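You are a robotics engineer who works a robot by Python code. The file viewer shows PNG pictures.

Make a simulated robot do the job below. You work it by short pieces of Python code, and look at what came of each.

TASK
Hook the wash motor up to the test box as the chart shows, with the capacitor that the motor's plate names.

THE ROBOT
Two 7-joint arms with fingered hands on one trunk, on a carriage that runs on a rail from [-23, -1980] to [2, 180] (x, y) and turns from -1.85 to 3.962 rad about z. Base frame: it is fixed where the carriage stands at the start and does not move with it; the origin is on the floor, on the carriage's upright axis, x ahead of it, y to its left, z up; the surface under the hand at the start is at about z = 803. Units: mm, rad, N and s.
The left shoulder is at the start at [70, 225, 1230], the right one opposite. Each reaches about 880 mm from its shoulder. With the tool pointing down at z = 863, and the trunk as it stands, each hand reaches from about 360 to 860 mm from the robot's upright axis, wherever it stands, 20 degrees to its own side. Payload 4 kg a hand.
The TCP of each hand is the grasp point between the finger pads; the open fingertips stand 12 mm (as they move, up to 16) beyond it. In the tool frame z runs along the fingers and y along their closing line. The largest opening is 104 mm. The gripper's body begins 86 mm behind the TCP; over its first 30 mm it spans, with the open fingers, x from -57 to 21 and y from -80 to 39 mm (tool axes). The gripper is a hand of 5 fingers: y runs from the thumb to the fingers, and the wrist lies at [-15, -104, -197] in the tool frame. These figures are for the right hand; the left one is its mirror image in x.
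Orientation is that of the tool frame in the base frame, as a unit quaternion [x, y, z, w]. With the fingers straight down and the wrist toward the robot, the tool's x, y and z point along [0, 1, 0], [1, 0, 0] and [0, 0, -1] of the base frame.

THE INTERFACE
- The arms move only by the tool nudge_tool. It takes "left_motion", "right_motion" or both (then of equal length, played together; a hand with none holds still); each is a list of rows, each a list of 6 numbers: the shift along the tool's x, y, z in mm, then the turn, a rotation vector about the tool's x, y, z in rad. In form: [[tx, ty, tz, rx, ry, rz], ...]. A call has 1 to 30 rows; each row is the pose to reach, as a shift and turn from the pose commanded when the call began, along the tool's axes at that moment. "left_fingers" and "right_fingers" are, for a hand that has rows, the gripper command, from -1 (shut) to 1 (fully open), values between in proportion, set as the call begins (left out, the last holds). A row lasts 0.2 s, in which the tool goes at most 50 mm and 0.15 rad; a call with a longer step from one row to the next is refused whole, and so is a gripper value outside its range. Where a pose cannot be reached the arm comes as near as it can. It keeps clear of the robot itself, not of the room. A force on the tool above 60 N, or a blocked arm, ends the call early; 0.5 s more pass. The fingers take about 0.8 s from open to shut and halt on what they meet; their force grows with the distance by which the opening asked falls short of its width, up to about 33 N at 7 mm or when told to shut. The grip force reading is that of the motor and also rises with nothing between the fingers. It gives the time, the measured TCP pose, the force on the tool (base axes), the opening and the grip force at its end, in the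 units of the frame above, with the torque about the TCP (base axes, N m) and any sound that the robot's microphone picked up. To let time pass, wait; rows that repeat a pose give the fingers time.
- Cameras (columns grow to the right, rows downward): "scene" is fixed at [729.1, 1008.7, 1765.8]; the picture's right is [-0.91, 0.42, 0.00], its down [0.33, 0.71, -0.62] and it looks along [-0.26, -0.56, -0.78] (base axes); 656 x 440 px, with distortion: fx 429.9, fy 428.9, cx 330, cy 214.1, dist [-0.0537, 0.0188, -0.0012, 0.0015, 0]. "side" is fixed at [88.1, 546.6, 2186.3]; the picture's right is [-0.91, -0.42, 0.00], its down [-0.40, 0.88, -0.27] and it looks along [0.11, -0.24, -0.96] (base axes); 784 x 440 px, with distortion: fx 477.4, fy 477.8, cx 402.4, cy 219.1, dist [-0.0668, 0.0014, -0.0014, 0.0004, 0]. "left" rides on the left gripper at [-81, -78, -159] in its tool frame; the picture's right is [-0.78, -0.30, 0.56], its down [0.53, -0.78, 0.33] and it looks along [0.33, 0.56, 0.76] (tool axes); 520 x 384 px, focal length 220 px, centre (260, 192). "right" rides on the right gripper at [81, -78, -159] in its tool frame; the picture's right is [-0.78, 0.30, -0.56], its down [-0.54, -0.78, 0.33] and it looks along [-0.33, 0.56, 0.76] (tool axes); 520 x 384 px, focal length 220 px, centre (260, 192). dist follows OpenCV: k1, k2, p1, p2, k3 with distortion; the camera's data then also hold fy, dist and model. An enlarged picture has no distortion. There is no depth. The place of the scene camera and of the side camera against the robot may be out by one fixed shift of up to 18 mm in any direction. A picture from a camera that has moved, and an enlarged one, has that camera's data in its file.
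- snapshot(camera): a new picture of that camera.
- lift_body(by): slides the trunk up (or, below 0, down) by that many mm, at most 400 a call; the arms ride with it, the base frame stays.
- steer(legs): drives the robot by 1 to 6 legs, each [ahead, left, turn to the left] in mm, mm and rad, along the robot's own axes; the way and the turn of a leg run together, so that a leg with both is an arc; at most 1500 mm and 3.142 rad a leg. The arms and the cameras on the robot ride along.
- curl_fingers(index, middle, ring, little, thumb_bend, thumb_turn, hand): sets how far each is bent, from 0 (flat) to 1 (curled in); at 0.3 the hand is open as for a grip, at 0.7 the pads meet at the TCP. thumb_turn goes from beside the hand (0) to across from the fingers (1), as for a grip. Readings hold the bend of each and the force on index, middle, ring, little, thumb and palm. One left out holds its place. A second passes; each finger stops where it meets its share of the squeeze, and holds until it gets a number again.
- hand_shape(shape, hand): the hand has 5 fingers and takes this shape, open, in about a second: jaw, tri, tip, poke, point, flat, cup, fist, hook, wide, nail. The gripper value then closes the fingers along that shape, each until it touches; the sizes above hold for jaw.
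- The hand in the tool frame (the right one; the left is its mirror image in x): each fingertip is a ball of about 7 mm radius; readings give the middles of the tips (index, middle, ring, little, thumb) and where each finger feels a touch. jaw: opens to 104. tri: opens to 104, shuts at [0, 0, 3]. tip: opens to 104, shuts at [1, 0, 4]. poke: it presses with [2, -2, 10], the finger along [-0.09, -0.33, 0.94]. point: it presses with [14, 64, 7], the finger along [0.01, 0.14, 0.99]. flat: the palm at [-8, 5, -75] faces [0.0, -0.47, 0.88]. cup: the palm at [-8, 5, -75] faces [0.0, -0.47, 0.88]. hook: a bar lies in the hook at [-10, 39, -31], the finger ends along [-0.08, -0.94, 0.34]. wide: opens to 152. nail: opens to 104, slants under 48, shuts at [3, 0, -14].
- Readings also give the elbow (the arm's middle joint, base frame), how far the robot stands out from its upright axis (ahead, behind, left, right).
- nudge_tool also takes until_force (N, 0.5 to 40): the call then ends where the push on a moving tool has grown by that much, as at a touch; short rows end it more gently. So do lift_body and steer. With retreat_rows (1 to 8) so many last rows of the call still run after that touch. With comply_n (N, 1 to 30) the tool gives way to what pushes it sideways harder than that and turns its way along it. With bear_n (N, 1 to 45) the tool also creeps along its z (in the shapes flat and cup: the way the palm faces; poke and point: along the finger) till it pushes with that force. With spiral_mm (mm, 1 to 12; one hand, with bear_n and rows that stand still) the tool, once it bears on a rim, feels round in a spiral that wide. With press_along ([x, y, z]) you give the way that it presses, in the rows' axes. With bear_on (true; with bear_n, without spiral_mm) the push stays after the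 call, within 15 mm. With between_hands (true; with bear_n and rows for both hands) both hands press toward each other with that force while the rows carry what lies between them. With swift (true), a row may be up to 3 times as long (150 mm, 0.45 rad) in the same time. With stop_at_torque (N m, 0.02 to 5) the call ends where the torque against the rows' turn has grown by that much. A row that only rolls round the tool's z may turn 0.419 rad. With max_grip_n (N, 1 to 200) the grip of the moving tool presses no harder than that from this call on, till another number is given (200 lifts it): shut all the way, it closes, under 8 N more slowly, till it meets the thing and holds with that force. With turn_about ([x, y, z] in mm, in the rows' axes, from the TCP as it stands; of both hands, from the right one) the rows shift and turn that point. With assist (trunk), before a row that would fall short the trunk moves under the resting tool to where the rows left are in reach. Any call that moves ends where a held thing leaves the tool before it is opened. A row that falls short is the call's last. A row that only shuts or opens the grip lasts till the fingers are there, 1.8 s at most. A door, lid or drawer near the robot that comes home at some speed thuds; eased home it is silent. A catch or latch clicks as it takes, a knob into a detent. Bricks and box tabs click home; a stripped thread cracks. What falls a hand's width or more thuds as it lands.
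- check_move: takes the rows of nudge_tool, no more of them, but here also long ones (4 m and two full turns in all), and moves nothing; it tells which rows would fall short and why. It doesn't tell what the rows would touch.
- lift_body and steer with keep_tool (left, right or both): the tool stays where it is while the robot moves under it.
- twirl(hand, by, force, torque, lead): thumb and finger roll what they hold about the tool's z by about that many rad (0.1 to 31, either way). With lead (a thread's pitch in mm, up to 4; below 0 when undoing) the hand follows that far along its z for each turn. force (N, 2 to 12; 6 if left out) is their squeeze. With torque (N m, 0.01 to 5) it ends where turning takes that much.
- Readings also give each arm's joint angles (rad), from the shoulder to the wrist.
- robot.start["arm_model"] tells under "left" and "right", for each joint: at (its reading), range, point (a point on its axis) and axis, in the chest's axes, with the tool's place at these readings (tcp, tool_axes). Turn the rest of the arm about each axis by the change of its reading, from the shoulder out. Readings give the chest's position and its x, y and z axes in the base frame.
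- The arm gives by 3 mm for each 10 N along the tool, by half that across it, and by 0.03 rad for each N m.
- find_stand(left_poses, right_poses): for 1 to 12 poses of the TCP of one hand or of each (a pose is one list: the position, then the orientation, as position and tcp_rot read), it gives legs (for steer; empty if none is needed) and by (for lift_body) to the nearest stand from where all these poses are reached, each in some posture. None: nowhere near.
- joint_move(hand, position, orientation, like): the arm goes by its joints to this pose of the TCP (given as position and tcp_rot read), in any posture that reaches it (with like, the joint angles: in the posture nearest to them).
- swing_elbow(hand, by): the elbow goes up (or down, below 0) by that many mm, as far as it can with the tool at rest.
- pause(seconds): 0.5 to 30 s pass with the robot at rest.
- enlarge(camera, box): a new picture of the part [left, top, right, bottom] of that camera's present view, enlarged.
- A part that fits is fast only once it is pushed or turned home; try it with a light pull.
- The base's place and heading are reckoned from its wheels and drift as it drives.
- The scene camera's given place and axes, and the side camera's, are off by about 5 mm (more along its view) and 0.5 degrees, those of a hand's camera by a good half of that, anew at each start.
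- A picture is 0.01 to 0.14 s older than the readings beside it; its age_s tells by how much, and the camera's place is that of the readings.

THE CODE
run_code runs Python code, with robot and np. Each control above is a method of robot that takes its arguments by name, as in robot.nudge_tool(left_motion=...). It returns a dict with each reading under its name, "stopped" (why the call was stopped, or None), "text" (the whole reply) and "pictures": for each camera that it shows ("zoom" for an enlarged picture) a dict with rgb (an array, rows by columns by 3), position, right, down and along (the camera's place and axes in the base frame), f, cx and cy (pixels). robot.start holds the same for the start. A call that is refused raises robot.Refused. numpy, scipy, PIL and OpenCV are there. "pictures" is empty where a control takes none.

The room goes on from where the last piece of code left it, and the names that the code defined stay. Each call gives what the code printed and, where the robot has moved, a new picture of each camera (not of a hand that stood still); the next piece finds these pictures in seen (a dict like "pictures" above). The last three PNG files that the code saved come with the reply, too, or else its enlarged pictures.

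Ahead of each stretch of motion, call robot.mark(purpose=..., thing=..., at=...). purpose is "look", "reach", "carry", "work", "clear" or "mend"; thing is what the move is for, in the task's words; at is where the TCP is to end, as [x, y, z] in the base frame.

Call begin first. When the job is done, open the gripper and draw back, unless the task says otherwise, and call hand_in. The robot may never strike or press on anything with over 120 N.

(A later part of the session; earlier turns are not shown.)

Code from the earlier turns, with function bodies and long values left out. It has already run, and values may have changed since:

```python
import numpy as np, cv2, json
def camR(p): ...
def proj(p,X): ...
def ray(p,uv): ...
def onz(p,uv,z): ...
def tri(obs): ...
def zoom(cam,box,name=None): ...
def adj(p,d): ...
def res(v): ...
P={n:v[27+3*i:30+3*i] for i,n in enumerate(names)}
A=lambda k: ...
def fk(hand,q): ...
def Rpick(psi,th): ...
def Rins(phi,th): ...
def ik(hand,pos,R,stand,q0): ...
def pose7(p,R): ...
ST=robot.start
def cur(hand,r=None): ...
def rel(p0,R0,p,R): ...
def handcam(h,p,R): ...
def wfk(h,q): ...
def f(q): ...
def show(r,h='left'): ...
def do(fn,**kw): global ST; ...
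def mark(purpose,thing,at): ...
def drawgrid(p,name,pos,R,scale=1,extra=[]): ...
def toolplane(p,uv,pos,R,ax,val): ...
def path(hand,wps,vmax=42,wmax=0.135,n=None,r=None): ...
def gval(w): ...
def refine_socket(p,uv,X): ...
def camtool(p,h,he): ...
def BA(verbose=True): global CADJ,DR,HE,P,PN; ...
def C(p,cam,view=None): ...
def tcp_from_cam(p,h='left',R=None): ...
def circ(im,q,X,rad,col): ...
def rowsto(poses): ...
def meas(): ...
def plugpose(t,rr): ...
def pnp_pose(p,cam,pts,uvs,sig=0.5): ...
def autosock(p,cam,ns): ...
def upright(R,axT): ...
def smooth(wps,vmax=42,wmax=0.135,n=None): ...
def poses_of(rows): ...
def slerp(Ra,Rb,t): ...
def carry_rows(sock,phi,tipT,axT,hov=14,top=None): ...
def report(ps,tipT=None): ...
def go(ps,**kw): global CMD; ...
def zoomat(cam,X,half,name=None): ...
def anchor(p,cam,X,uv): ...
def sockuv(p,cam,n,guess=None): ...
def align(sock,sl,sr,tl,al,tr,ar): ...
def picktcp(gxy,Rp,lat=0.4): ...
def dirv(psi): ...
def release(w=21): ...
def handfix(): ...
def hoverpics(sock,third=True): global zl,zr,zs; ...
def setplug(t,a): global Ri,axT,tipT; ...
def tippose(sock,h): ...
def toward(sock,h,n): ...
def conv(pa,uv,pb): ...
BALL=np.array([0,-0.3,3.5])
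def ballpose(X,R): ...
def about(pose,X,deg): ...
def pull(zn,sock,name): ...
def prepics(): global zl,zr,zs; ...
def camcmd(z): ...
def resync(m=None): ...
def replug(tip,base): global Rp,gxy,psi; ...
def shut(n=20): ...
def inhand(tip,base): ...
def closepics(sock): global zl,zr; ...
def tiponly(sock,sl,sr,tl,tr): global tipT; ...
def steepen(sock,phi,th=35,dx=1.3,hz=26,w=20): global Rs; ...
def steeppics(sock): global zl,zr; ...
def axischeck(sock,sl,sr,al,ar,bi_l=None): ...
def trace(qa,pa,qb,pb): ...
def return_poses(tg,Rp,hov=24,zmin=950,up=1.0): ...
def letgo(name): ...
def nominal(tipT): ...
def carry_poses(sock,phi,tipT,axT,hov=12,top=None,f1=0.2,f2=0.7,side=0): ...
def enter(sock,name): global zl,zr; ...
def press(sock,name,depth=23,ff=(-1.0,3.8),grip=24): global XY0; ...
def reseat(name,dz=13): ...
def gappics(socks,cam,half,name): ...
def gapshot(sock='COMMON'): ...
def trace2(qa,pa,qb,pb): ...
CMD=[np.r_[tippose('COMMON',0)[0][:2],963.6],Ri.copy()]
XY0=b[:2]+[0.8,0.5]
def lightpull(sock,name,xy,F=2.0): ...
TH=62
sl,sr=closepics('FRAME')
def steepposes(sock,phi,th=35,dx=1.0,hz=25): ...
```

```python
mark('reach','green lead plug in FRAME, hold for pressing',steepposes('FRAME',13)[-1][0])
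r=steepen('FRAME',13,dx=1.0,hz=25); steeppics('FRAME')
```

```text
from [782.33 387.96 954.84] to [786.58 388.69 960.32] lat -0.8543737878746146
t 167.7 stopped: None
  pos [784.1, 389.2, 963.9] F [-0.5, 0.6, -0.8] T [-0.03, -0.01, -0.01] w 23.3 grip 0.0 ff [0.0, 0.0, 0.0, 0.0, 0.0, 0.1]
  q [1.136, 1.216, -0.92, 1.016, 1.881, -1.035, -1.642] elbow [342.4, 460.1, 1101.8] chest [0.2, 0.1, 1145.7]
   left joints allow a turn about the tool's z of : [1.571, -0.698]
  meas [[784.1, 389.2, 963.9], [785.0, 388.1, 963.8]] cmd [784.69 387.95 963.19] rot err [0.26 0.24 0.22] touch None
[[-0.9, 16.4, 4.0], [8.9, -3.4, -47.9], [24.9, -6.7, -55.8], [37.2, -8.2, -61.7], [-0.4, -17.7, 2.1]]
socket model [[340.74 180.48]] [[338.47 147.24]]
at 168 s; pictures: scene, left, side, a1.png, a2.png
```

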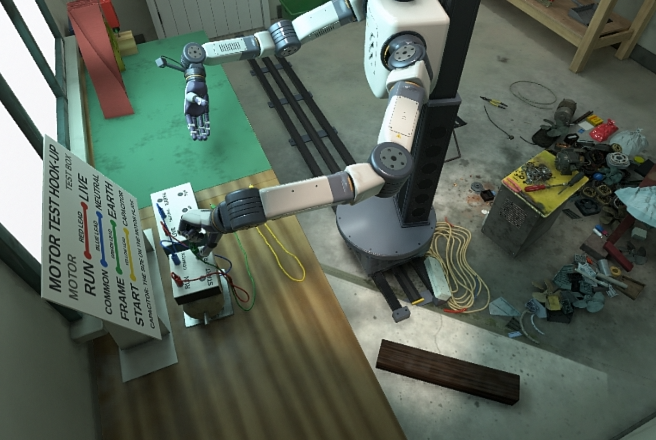

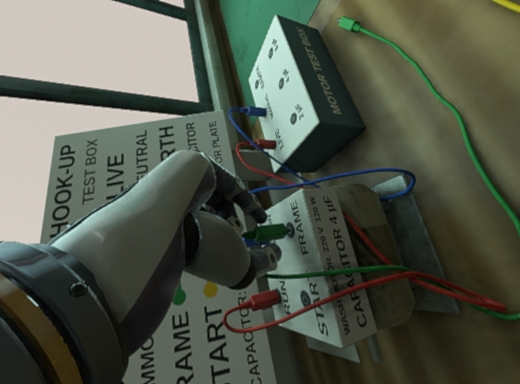

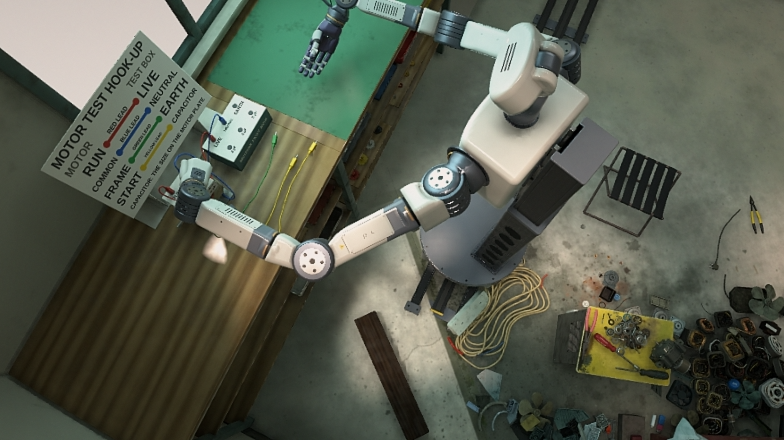

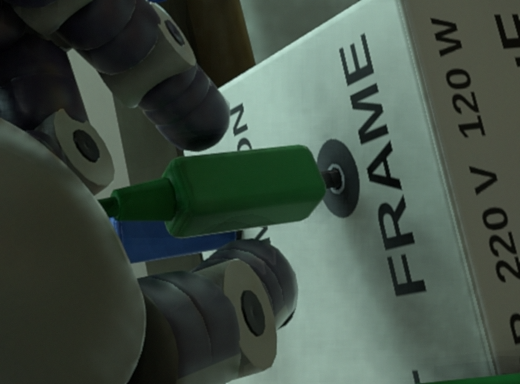

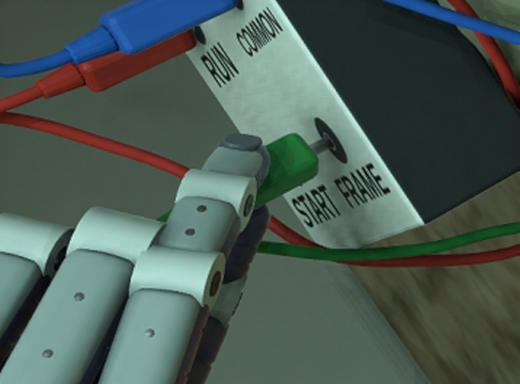

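```python
d=axischeck('FRAME',(337,179),(331,141),(115,205),(280,168))
```

```text
up axis [-0.01 -0.01  1.  ] height 26.061376632173165 axis minus pinch [ 2.34 -1.92 -0.  ] along h 1.8501553722089008 along y 2.3933570790362118
at 168 s; pictures: a1.png
```

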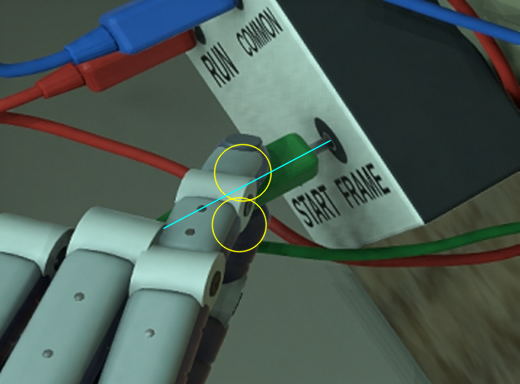

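```python
def press2(sock,name,shift,depth=23,ff=(-1.0,3.8),grip=24):
    global XY0
    b=CMD[0]+np.r_[shift,0]; R=CMD[1].copy(); XY0=b[:2].copy()
    mark('reach',name,b)
    r=go([(b,R)]*4,left_fingers=-1,max_grip_n=grip); print(r['left_fingertips'])
    if abs(r['left_fingertips'][4][0])>4 or r['left_opening']<7: print('pinch is off'); return r
    mark('work',name,b-[0,0,6])
    r=go([(b+np.r_[np.array(ff)*h/depth,-h],R) for h in np.interp(np.arange(1,11),[0,4,10],[0,11,depth])],until_force=22); print(r['left_fingertips'])
    return r
print([k for k in ST if k.startswith('left')])
```

```text
['left_position', 'left_tcp_rot', 'left_ft_force', 'left_wrist_torque', 'left_width', 'left_grip_force', 'left_shape', 'left_bend', 'left_finger forces', 'left_fingertips', 'left_joint angles', 'left_elbow', "left joints allow a turn about the tool's z of", 'left_mean force', 'left_touch']
at 168 s; pictures: none, as the robot has not moved
```

```python
def press2(sock,name,shift,depth=23,ff=(-1.0,3.8),grip=24):
    global XY0
    b=CMD[0]+np.r_[shift,0]; R=CMD[1].copy(); XY0=b[:2].copy()
    mark('reach',name,b)
    r=go([(b,R)]*(4 if np.linalg.norm(shift)>0 else 1),left_fingers=-1,max_grip_n=grip); print(r['left_fingertips'])
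    if abs(r['left_fingertips'][4][0])>4 or r['left_width']<7 or r['left_width']>13.5: print('pinch is off'); return r
    mark('work',name,b-[0,0,6])
    r=go([(b+np.r_[np.array(ff)*h/depth,-h],R) for h in np.interp(np.arange(1,11),[0,4,10],[0,11,depth])],until_force=22); print(r['left_fingertips'])
    return r
r=press2('FRAME','green lead plug into FRAME',(1.3,-0.7)); steeppics('FRAME')
```

```text
t 169.1 stopped: None
  pos [785.3, 387.4, 963.0] F [0.0, -1.1, 0.1] T [0.0, -0.03, -0.01] w 4.9 grip 24.3 ff [22.7, 0.0, 0.1, 0.0, 22.1, 0.1]
  q [1.138, 1.213, -0.92, 1.011, 1.88, -1.033, -1.644] elbow [344.8, 454.8, 1101.4] chest [0.3, -0.0, 1145.6]
   left joints allow a turn about the tool's z of : [1.571, -0.698]
  meas [[785.3, 387.4, 963.0], [786.4, 388.3, 964.0]] cmd [785.99 387.25 963.19] rot err [0.17 0.12 0.18] touch [[-1.0, 5.8, 3.6], None, None, None, [0.3, -6.7, 2.9]]
[[-1.2, 8.6, 4.0], [8.6, -2.2, -52.3], [24.9, -7.4, -60.0], [36.4, -7.2, -65.2], [-0.4, -11.2, 2.5]]
pinch is off
socket model [[343.17 179.4 ]] [[338.94 147.51]]
at 169 s; pictures: scene, left, side, a1.png, a2.png
```

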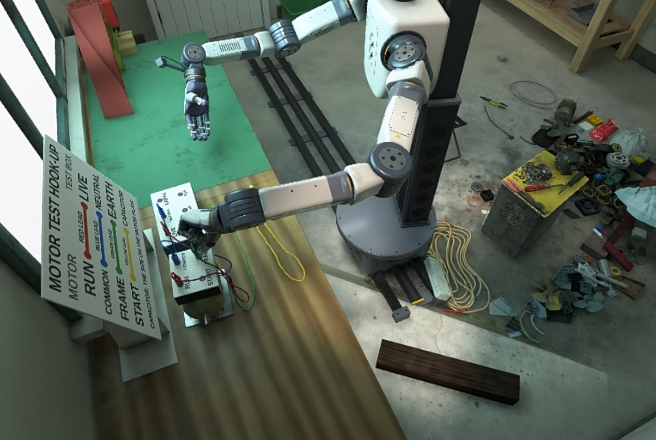

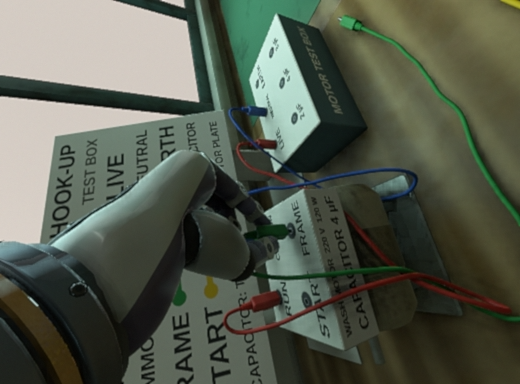

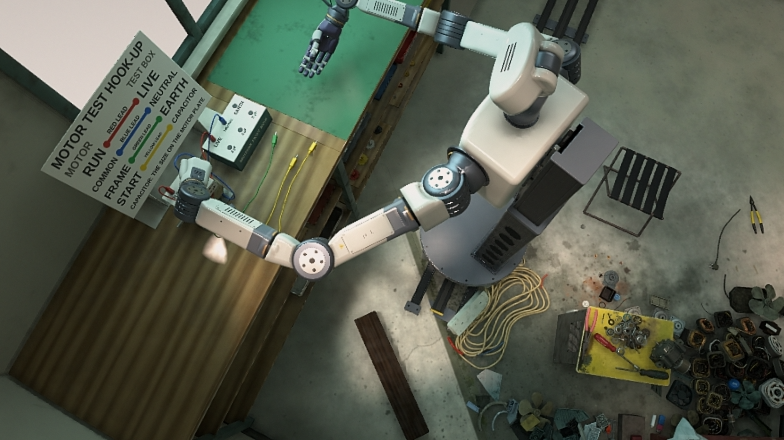

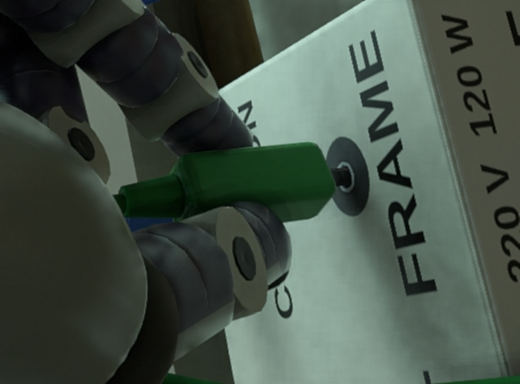

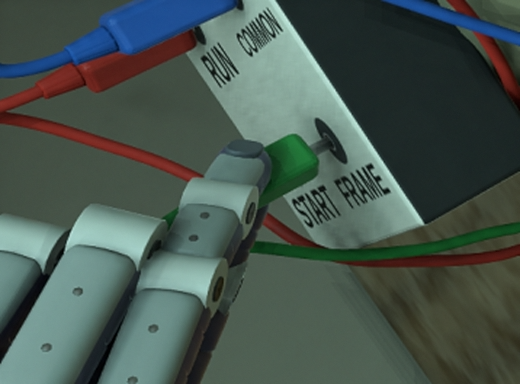

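```python
def push(name,depth=23,ff=(-1.0,3.8)):
    b=CMD[0].copy(); R=CMD[1].copy(); mark('work',name,b-[0,0,6])
    r=go([(b+np.r_[np.array(ff)*h/depth,-h],R) for h in np.interp(np.arange(1,11),[0,4,10],[0,11,depth])],until_force=22); print(r['left_fingertips'])
    return r
def press2(sock,name,shift,grip=24):
    global XY0
    b=CMD[0]+np.r_[shift,0]; R=CMD[1].copy(); XY0=b[:2].copy()
    mark('reach',name,b)
    r=go([(b,R)]*(4 if np.linalg.norm(shift)>0 else 1),left_fingers=-1,max_grip_n=grip); f=np.array(r['left_fingertips']); print(f)
    if abs(f[4][0])>4 or not 18<f[0][1]-f[4][1]<23: print('pinch is off'); return r
    return push(name)
r=push('green lead plug into FRAME'); steeppics('FRAME')
```

```text
t 171.4 stopped: None
  pos [784.6, 387.6, 955.5] F [3.1, -2.6, 19.7] T [-0.13, -0.09, -0.01] w 4.5 grip 24.2 ff [26.1, 0.0, 0.0, 0.0, 23.1, 0.1]
  q [1.091, 1.216, -0.902, 1.011, 1.913, -0.995, -1.679] elbow [342.0, 460.2, 1093.0] chest [-2.5, -2.5, 1145.2]
   left joints allow a turn about the tool's z of : [1.571, -0.698]
   heard : snap
  meas [[784.6, 387.6, 955.5], [785.1, 387.3, 954.8]] cmd [784.99 391.05 940.19] rot err [-0.28 -1.06  0.49] touch [[-1.1, 6.3, 3.7], None, None, None, [1.9, -4.6, 1.6]]
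[[-1.2, 8.6, 4.0], [9.2, -1.9, -59.0], [26.3, -4.0, -66.5], [36.9, -5.6, -71.1], [1.9, -11.0, 1.9]]
socket model [[345.56 179.42]] [[337.59 150.85]]
at 171 s; pictures: scene, left, side, a1.png, a2.png
```

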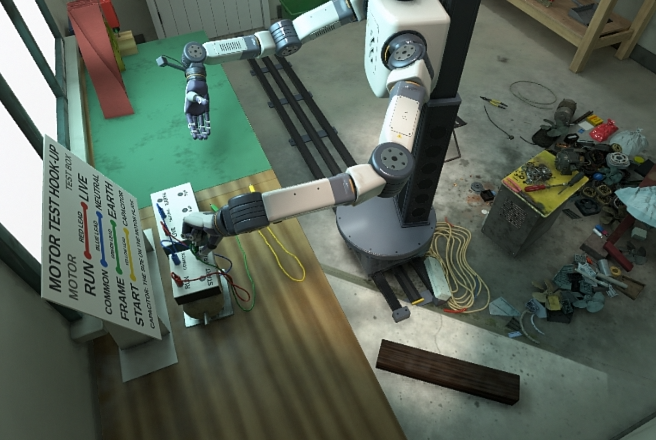

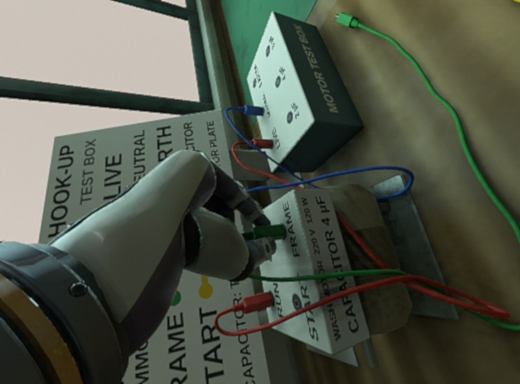

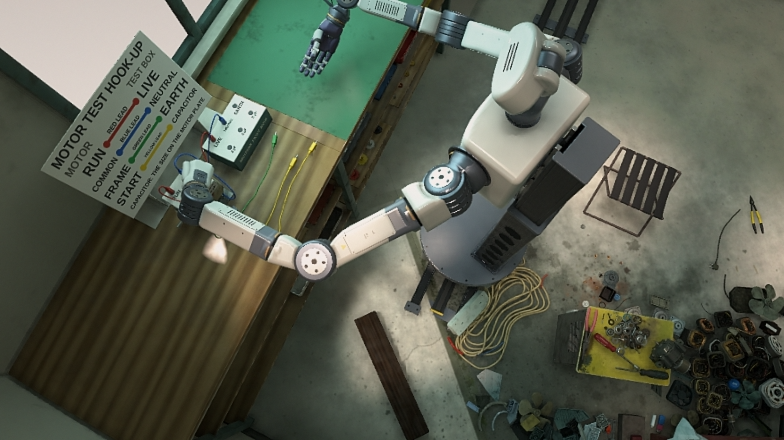

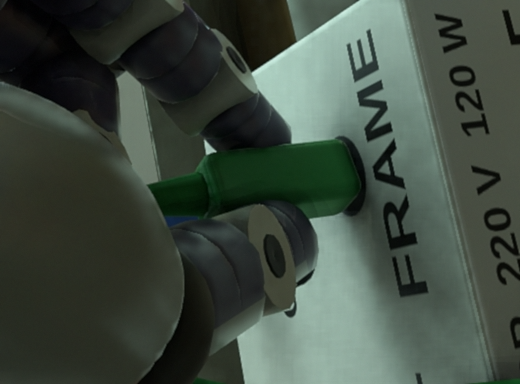

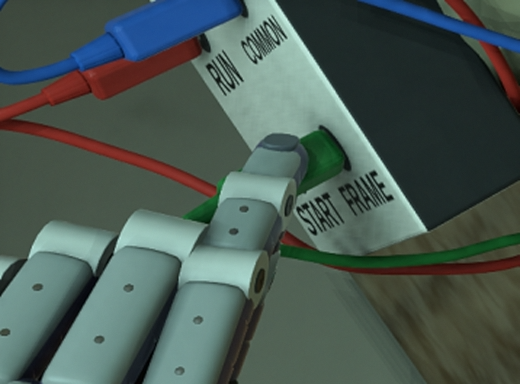

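```python
r=lightpull('FRAME','green lead plug in FRAME',XY0,F=1.8); steeppics('FRAME')
zs=zoomat('side',np.array([660,160,807.]),28,'a3.png')
```

```text
t 172.5 stopped: None
  pos [786.0, 388.4, 957.0] F [-1.8, -0.4, 0.2] T [-0.04, 0.0, -0.01] w 4.2 grip 24.3 ff [23.4, 0.0, 0.0, 0.1, 22.9, 0.0]
  q [1.119, 1.208, -0.906, 1.009, 1.878, -1.03, -1.649] elbow [346.6, 455.9, 1098.5] chest [2.4, 0.5, 1144.7]
   left joints allow a turn about the tool's z of : [1.571, -0.698]
  meas [[786.0, 388.4, 957.0], [788.2, 387.8, 956.7]] cmd [785.99 387.25 959.49] rot err [0.14 0.34 0.19] touch [[-1.1, 4.7, 3.4], None, None, None, [-0.1, -6.7, 1.8]]
t 173.4 stopped: None
  pos [788.0, 389.0, 958.1] F [-2.6, -0.6, -2.5] T [-0.04, 0.06, 0.01] w 4.1 grip 24.6 ff [23.0, 0.1, 0.1, 0.0, 22.3, 0.0]
  q [1.122, 1.206, -0.906, 1.005, 1.876, -1.033, -1.649] elbow [346.6, 455.9, 1098.5] chest [2.7, 0.7, 1144.8]
   left joints allow a turn about the tool's z of : [1.571, -0.698]
  meas [[788.0, 389.0, 958.1], [789.0, 388.3, 956.9]] cmd [785.99 387.25 961.09] rot err [0.14 0.34 0.19] touch [[-0.9, 5.9, 3.9], None, None, None, [-0.2, -7.1, 3.6]]
mean [-2.21, -1.01, -2.3]
socket model [[342.83 179.12]] [[341.35 149.78]]
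at 173 s; pictures: scene, right, left, side, a1.png, a2.png, a3.png
```

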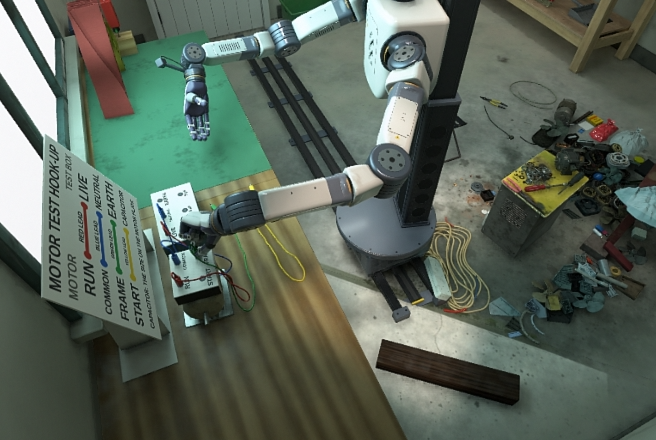

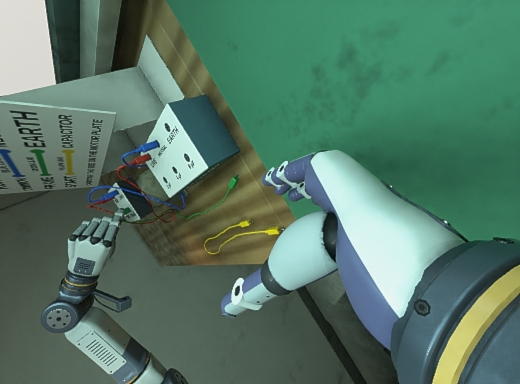

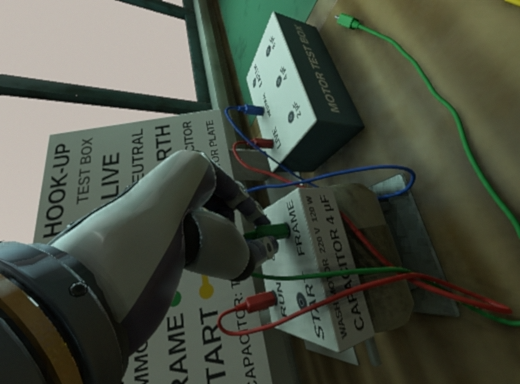

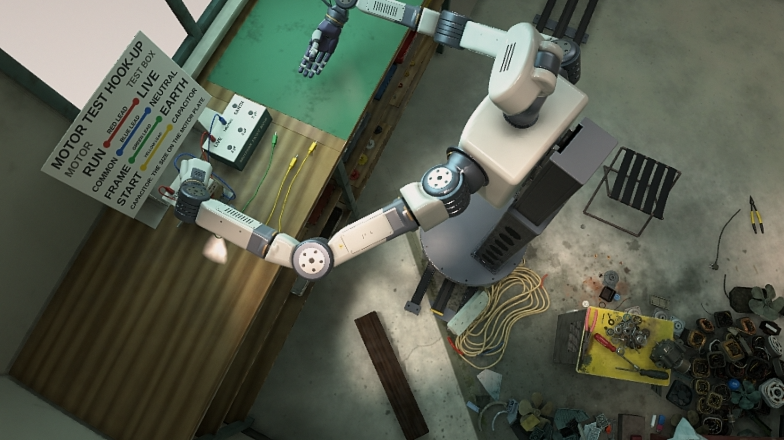

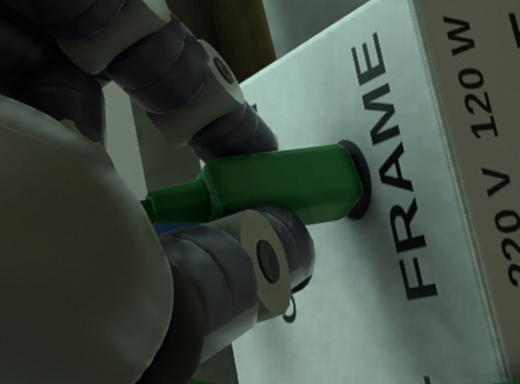

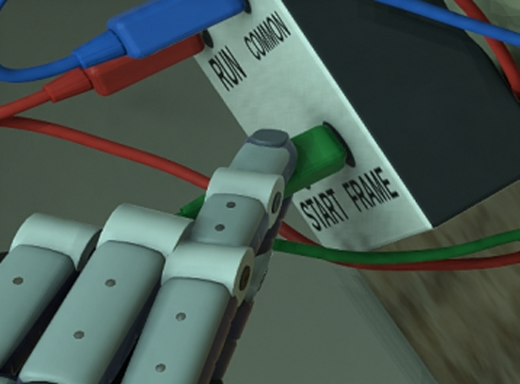

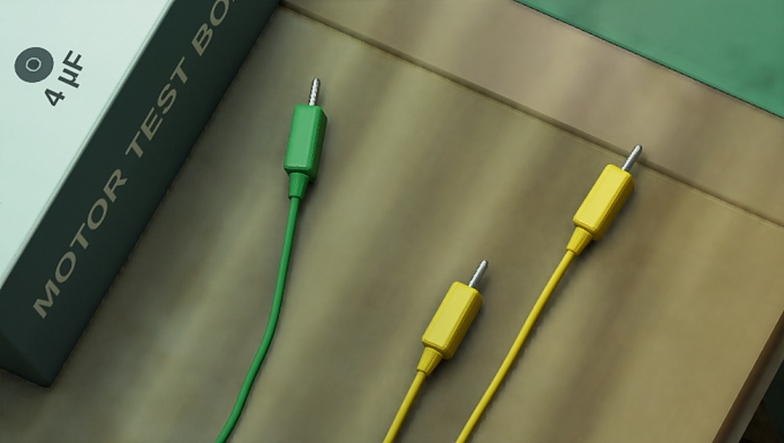

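```python
q=C(zs,'side')
for nm,(a_,b_) in dict(G1=((316,78),(296,197)),Y1=((640,145),(573,251)),Y2=((486,260),(423,373))).items():
    t=onz(q,a_,807); b=onz(q,b_,807); print(nm,t,b,np.linalg.norm(t-b),plugpose(t,b))
for uv in [(50,385),(280,3),(0,368)]: print('box foot',onz(q,uv,801))
```

```text
G1 [720.82 116.02 807.  ] [702.93 165.95 807.  ] 53.04052172926691 (array([710.87, 143.79]), np.float64(-70.2874739084915))
Y1 [586.09  87.33 807.  ] [589.45 140.14 807.  ] 52.919471960771375 (array([587.96, 116.77]), np.float64(-93.64127491789665))
Y2 [619.69 158.27 807.  ] [619.87 212.03 807.  ] 53.75973408212117 (array([619.79, 187.77]), np.float64(-90.19480760634069))
box foot [756.48 277.52 801.  ]
box foot [753.44  90.41 801.  ]
box foot [778.45 279.52 801.  ]
at 173 s; pictures: none, as the robot has not moved
```

```python
gxy=np.array([710.9,143.8]); psi=-70.3; Rp=Rpick(-68,TH); tg=picktcp(gxy,Rp,0.6)
ps=return_poses(tg,Rp,hov=24,zmin=950,up=1.0); report(ps); print(robot.check_move(left_motion=rowsto(ps))['text'])
a=zoomat('scene',np.array([780,400,960.]),32,'a1.png'); b=zoomat('right',np.array([770,400,960.]),45,'a2.png')
```

```text
[769. 383. 974.] tip  cam [ 598.  424. 1057.] wrist [ 648.  462. 1144.]
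[ 733.  377. 1001.] tip  cam [ 561.  410. 1088.] wrist [ 610.  455. 1171.]
[ 725.  367. 1006.] tip  cam [ 553.  391. 1096.] wrist [ 601.  446. 1174.]
[ 723.  353. 1005.] tip  cam [ 553.  367. 1100.] wrist [ 597.  431. 1173.]
[ 721.  336. 1004.] tip  cam [ 554.  340. 1105.] wrist [ 594.  413. 1171.]
[ 720.  317. 1003.] tip  cam [ 557.  312. 1109.] wrist [ 592.  393. 1169.]
[ 720.  296. 1001.] tip  cam [ 561.  284. 1113.] wrist [ 590.  372. 1166.]
[719. 276. 998.] tip  cam [ 566.  256. 1117.] wrist [ 588.  350. 1163.]
[718. 256. 995.] tip  cam [ 573.  230. 1121.] wrist [ 586.  329. 1159.]
[717. 238. 991.] tip  cam [ 579.  208. 1125.] wrist [ 584.  309. 1156.]
[716. 220. 985.] tip  cam [ 586.  186. 1126.] wrist [ 582.  290. 1149.]
[715. 200. 973.] tip  cam [ 594.  164. 1121.] wrist [ 580.  268. 1137.]
[714. 180. 955.] tip  cam [ 601.  143. 1110.] wrist [ 578.  246. 1120.]
[713. 163. 934.] tip  cam [ 610.  126. 1095.] wrist [ 577.  227. 1099.]
[712. 150. 910.] tip  cam [ 618.  116. 1077.] wrist [ 576.  213. 1075.]
[712. 146. 883.] tip  cam [ 628.  114. 1056.] wrist [ 575.  207. 1049.]
[712. 146. 854.] tip  cam [ 635.  117. 1031.] wrist [ 575.  205. 1021.]
[712. 146. 837.] tip  cam [ 638.  119. 1015.] wrist [ 576.  205. 1004.]
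every row is in reach
left fingertips at the last pose, as now bent (base frame): [[722.0, 147.0, 834.0], [697.0, 178.0, 885.0], [689.0, 195.0, 883.0], [682.0, 205.0, 883.0], [703.0, 141.0, 835.0]]
at 173 s; pictures: scene, side, a1.png, a2.png
```

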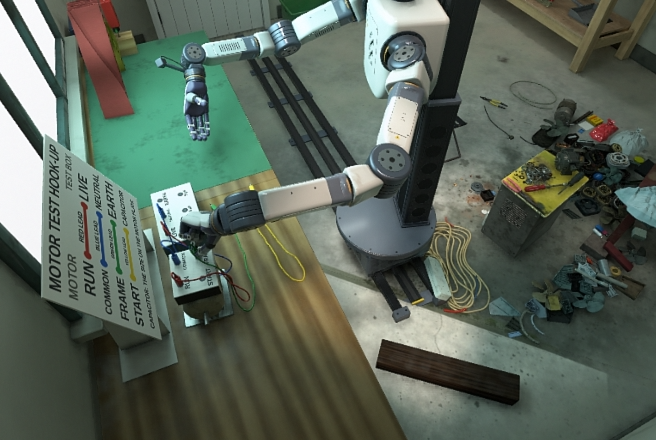

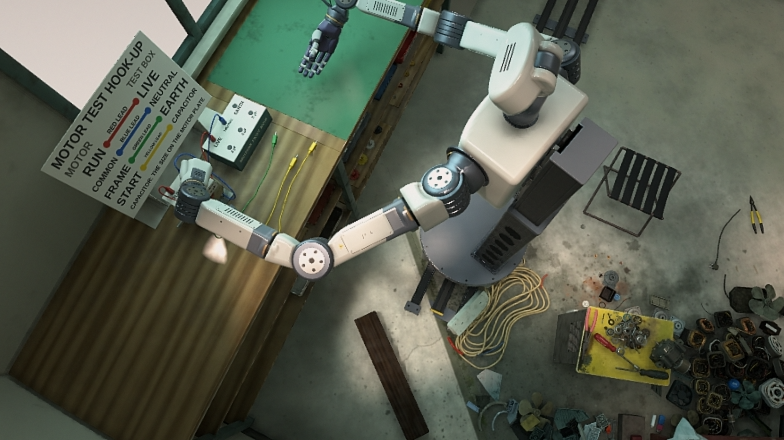

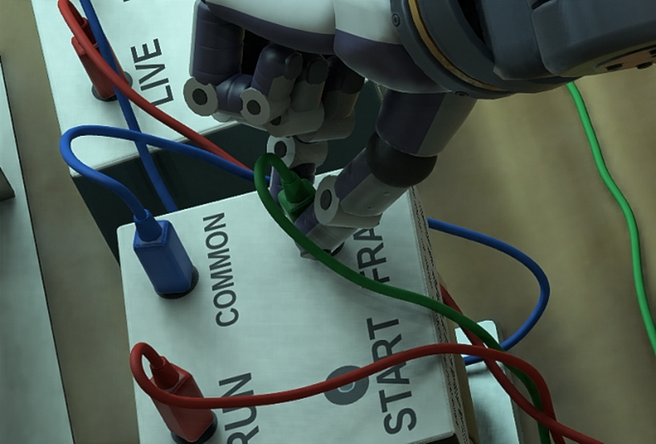

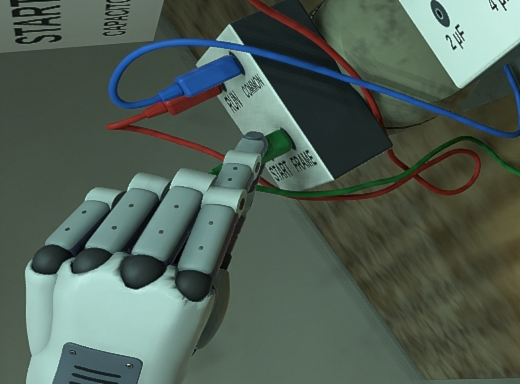

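```python
def letgo(name,dz=2):
    mark('clear',name,CMD[0]-CMD[1][:,2]*40); return go([(CMD[0]+[0,0,-dz],CMD[1])]*3,left_fingers=gval(19))
r=letgo('green lead plug in FRAME')
if r['stopped'] is None and r['left_width']>16:
    ps=return_poses(tg,Rp,hov=24,zmin=950,up=1.0); mark('reach','second green lead plug',tg); r=go(ps); prepics()
```

```text
t 174.5 stopped: None
  pos [786.1, 389.4, 961.1] F [-0.1, 0.6, 0.1] T [-0.01, 0.0, -0.01] w 19.6 grip 0.1 ff [0.0, 0.0, 0.0, 0.0, 0.0, 0.0]
  q [1.122, 1.21, -0.904, 1.007, 1.876, -1.031, -1.651] elbow [347.3, 458.3, 1098.8] chest [-0.2, 0.4, 1145.9]
   left joints allow a turn about the tool's z of : [1.571, -0.698]
  meas [[786.1, 389.4, 961.1], [786.3, 390.0, 961.0]] cmd [785.99 387.25 959.09] rot err [0.14 0.08 0.3 ] touch None
t 178.6 stopped: None
  pos [711.7, 146.8, 836.6] F [0.4, 0.2, -0.6] T [0.04, -0.02, -0.01] w 19.6 grip 0.0 ff [0.0, 0.1, 0.1, 0.1, 0.1, 0.0]
  q [0.824, 1.066, -1.009, 1.703, 0.628, -0.929, 1.623] elbow [351.9, 430.1, 1034.2] chest [0.9, 0.0, 1146.7]
   left joints allow a turn about the tool's z of : [0.698, -2.443]
  meas [[711.7, 146.8, 836.6], [713.9, 146.5, 837.2]] cmd [711.56 145.5  836.8 ] rot err [ 0.11 -0.21  0.32] touch None
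expect tip [[367.81 203.87]] base [[315.48 219.7 ]]
at 179 s; pictures: scene, left, side, a1.png, a2.png, a3.png
```

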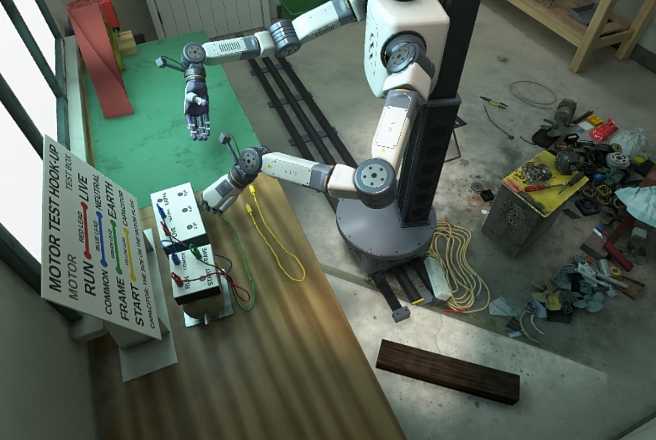

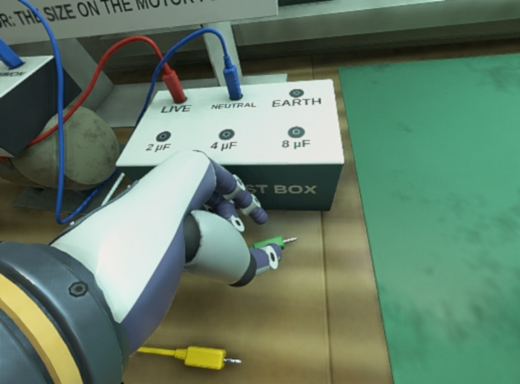

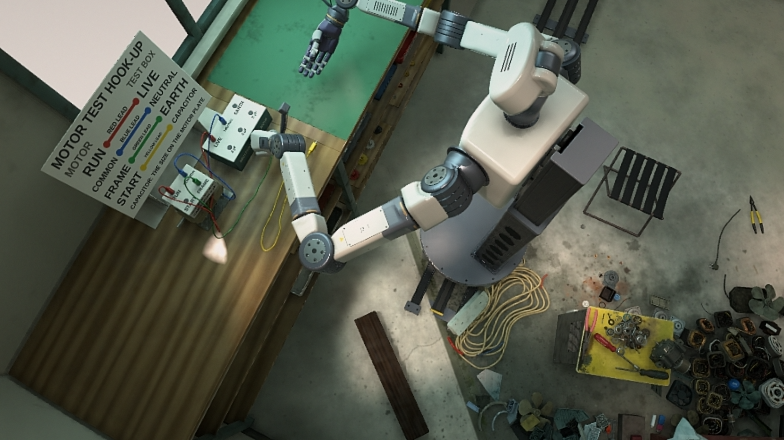

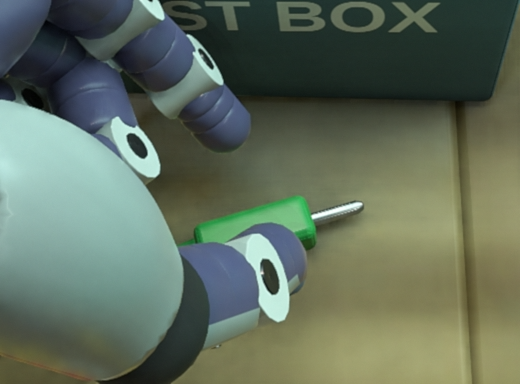

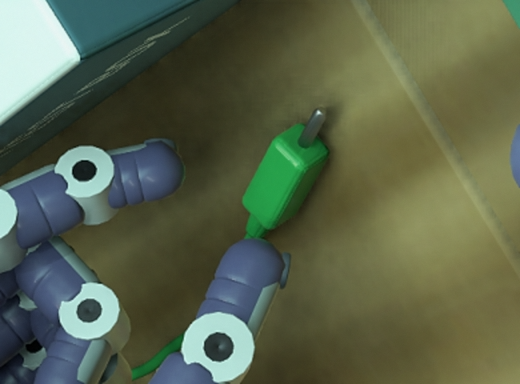

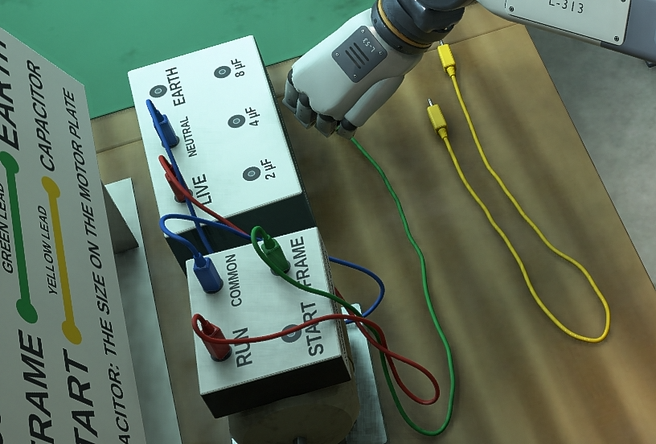

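```python
resync(); g2=replug((363.5,205.5),(312,219.5))
```

```text
resync [ 0.6   0.62 -0.31]
seen grip [710.81 145.39] planned [710.9 143.8] pin heading -71.97731696880993 -70.3 len 13.629645359448164
at 179 s; pictures: none, as the robot has not moved
```

```python
gxy=(g2*0.65+gxy*0.35); psi=-71; tg=picktcp(gxy,Rp,0.6); print(tg)
mark('reach','second green lead plug',tg)
r=go([(tg+[0,0,h],Rp) for h in [17,9,3.5,1,0]],until_force=6)
if r['stopped'] is None:
    r=shut(15)
zl=zoom('left',[225,185,315,285],'a1.png'); zr=zoomat('right',np.r_[gxy,815],24,'a2.png')
```

```text
[711.5  146.54 812.8 ]
t 180.1 stopped: None
  pos [712.3, 146.6, 813.4] F [0.1, 0.4, 0.0] T [0.0, 0.0, -0.01] w 19.6 grip 0.1 ff [0.0, 0.1, 0.0, 0.0, 0.0, 0.0]
  q [0.785, 1.047, -1.016, 1.672, 0.588, -0.888, 1.641] elbow [351.3, 424.2, 1021.6] chest [0.8, 0.1, 1146.7]
   left joints allow a turn about the tool's z of : [0.698, -2.618]
  meas [[712.3, 146.6, 813.4], [712.5, 146.6, 813.0]] cmd [711.5  146.54 812.8 ] rot err [ 0.11 -0.21  0.32] touch None
t 181.5 stopped: None
  pos [712.3, 146.5, 813.6] F [0.2, 0.0, -0.3] T [0.01, 0.03, -0.02] w 8.0 grip 14.8 ff [13.8, 0.0, 0.0, 0.1, 13.9, 0.1]
  q [0.787, 1.047, -1.016, 1.672, 0.586, -0.888, 1.641] elbow [351.3, 424.2, 1021.6] chest [0.7, 0.1, 1146.7]
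   left joints allow a turn about the tool's z of : [0.698, -2.618]
  meas [[712.3, 146.5, 813.6], [713.3, 146.6, 814.3]] cmd [711.5  146.54 812.8 ] rot err [ 0.18 -0.16  0.15] touch [[-0.2, 7.0, 3.6], None, None, None, [1.6, -5.0, 2.3]]
[[-1.2, 11.8, 4.9], [8.3, -3.6, -53.0], [24.6, -7.6, -60.9], [34.8, -7.3, -65.1], [1.8, -10.3, 2.9]] [0.66, 0.97, 0.99, 1.0, 0.68, 1.0]
at 181 s; pictures: scene, left, side, a1.png, a2.png
```

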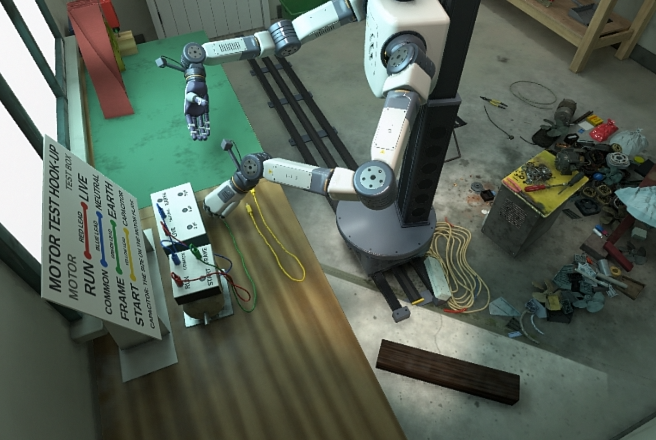

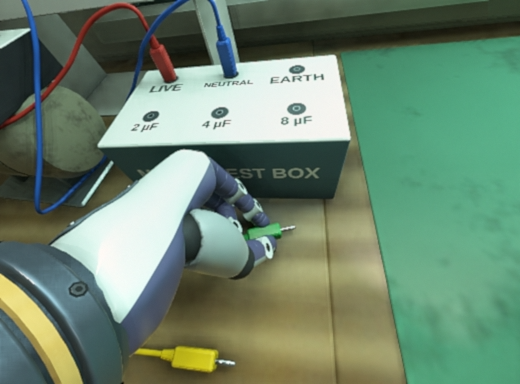

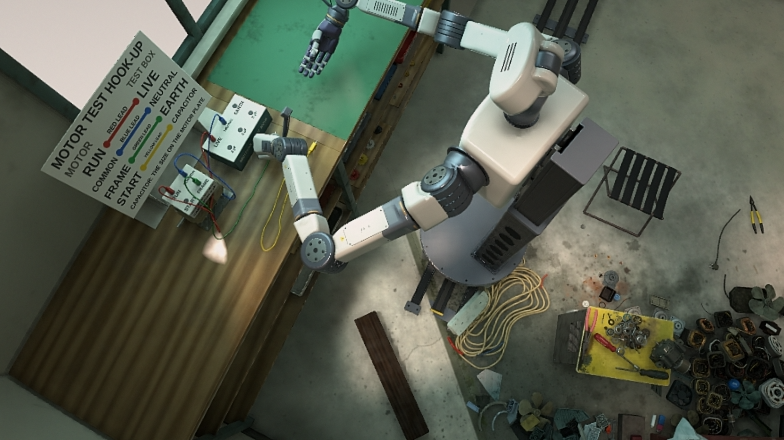

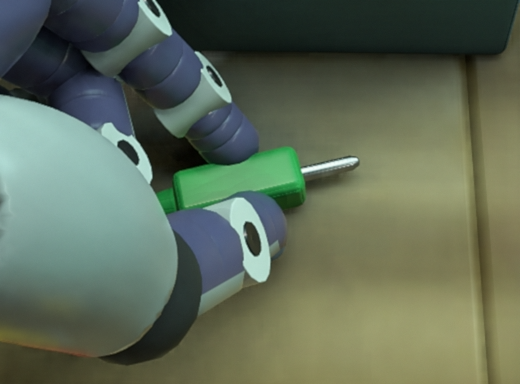

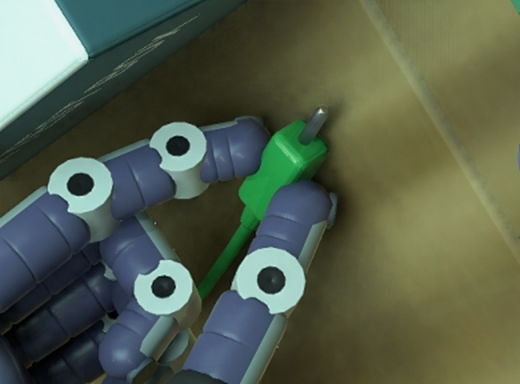

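```python
tipT,axT=inhand((360,161),(303,173.5)); print(tipT,axT); tipT,axT=nominal(tipT); print(tipT,axT)
ps=carry_poses('EARTH',6,tipT,axT,hov=12,top=955,f1=0.05,f2=0.55); report(ps,tipT)
print(robot.check_move(left_motion=rowsto(ps))['text'])
print(ST['right_position'],np.array(ST['right_position'])+np.array(ST['right_fingertips'])@cur('right')[1].T)
```

```text
tip [721.46 119.18 807.  ] len 13.58528713996812 heading pin -75.05922112844395 tip-grip -72.28639455466204 27.601554233673387 hand -71
[-22.96  -1.01  18.78] [-0.88 -0.1   0.47]
[-22.96  -1.55  18.78] [-0.88 -0.07  0.47]
[712. 147. 818.] tip [721. 119. 812.] cam [638. 120. 996.] wrist [575. 206. 985.]
[712. 147. 828.] tip [721. 119. 822.] cam [ 638.  120. 1006.] wrist [575. 206. 995.]
[712. 147. 855.] tip [720. 119. 848.] cam [ 633.  117. 1031.] wrist [ 574.  204. 1021.]
[712. 147. 879.] tip [719. 119. 871.] cam [ 622.  109. 1048.] wrist [ 569.  201. 1042.]
[712. 146. 895.] tip [717. 119. 885.] cam [ 609.  102. 1054.] wrist [ 565.  199. 1055.]
[712. 146. 908.] tip [716. 120. 896.] cam [ 596.   97. 1057.] wrist [ 560.  197. 1064.]
[713. 146. 919.] tip [716. 121. 904.] cam [ 584.   94. 1055.] wrist [ 556.  196. 1069.]
[714. 146. 927.] tip [715. 122. 910.] cam [ 573.   94. 1051.] wrist [ 553.  196. 1073.]
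[716. 146. 933.] tip [716. 123. 914.] cam [ 563.   95. 1043.] wrist [ 550.  196. 1074.]
[717. 145. 938.] tip [717. 124. 917.] cam [ 554.   99. 1035.] wrist [ 548.  197. 1074.]
[719. 145. 942.] tip [719. 126. 919.] cam [ 548.  104. 1024.] wrist [ 547.  199. 1072.]
[724. 144. 946.] tip [723. 127. 921.] cam [ 545.  111. 1014.] wrist [ 549.  201. 1071.]
[732. 142. 949.] tip [731. 128. 923.] cam [ 547.  119. 1004.] wrist [ 554.  203. 1069.]
[742. 139. 951.] tip [742. 128. 924.] cam [553. 128. 994.] wrist [ 563.  205. 1067.]
[755. 136. 953.] tip [755. 128. 925.] cam [562. 138. 984.] wrist [ 574.  207. 1064.]
[769. 133. 955.] tip [770. 127. 926.] cam [576. 149. 975.] wrist [ 588.  209. 1062.]
[785. 129. 955.] tip [788. 125. 926.] cam [593. 160. 966.] wrist [ 605.  211. 1059.]
[819. 120. 949.] tip [824. 119. 920.] cam [630. 167. 953.] wrist [ 640.  208. 1050.]
[838. 116. 939.] tip [844. 116. 910.] cam [653. 175. 937.] wrist [ 661.  209. 1038.]
[840. 116. 921.] tip [846. 116. 892.] cam [654. 175. 920.] wrist [ 663.  209. 1021.]
every row is in reach
left fingertips at the last pose, as now bent (base frame): [[845.0, 106.0, 920.0], [797.0, 118.0, 954.0], [798.0, 122.0, 972.0], [798.0, 124.0, 983.0], [842.0, 127.0, 921.0]]
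[669.5, -61.8, 966.1] [[ 699.84  -56.05  916.31]
 [ 685.55  -56.62  907.53]
 [ 669.87  -62.81  900.23]
 [ 656.8   -81.92  895.66]
 [ 643.57  -61.66 1019.35]]
at 181 s; pictures: scene, side
```

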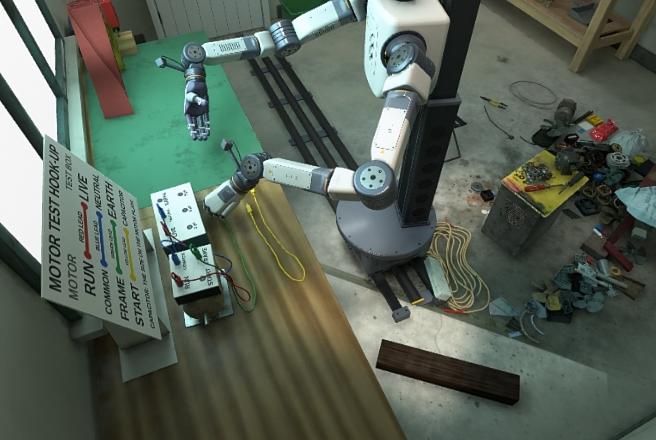

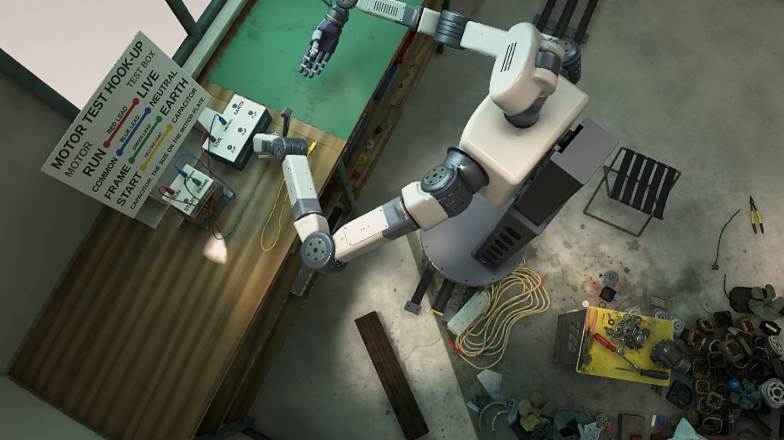

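```python
axT=np.array([-0.885,-0.11,0.455]); axT/=np.linalg.norm(axT); tipT=np.array([-23.2,-2.0,18.4])
ps=carry_poses('EARTH',6,tipT,axT,hov=12,top=955,f1=0.05,f2=0.55); c=robot.check_move(left_motion=rowsto(ps))['text']; print(c)
if c.startswith('every row'):
    mark('carry','green lead plug to EARTH',ps[-1][0]); r=go(ps); print(r['left_fingertips']); sl,sr=hoverpics('EARTH')
```

```text
every row is in reach
left fingertips at the last pose, as now bent (base frame): [[845.0, 107.0, 921.0], [797.0, 120.0, 953.0], [797.0, 125.0, 971.0], [797.0, 127.0, 982.0], [842.0, 128.0, 921.0]]
t 186.0 stopped: None
  pos [839.6, 117.2, 921.1] F [-0.8, -0.4, 0.4] T [0.0, 0.0, 0.0] w 8.1 grip 15.1 ff [13.1, 0.0, 0.1, 0.1, 13.2, 0.0]
  q [1.342, 0.962, -1.63, 1.323, 0.534, -0.051, -0.199] elbow [407.8, 391.5, 1099.1] chest [-0.0, -0.8, 1147.2]
   left joints allow a turn about the tool's z of : [0.0, 0.0]
  meas [[839.6, 117.2, 921.1], [840.4, 116.3, 919.8]] cmd [839.99 116.99 921.43] rot err [-0.17  0.    0.04] touch [[-1.4, 7.7, 4.4], None, None, None, [-0.1, -5.7, 2.5]]
[[-1.2, 11.8, 4.9], [8.5, -2.1, -59.1], [25.5, -3.2, -65.9], [36.8, -6.5, -71.1], [-0.9, -9.6, 2.7]]
  sock left model [377.17 163.15] found [376.34 165.05] 6.29
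  sock right model [414.36 146.66] found [418.66 145.27] 7.56
at 186 s; pictures: scene, left, side, a1.png, a2.png, a3.png
```

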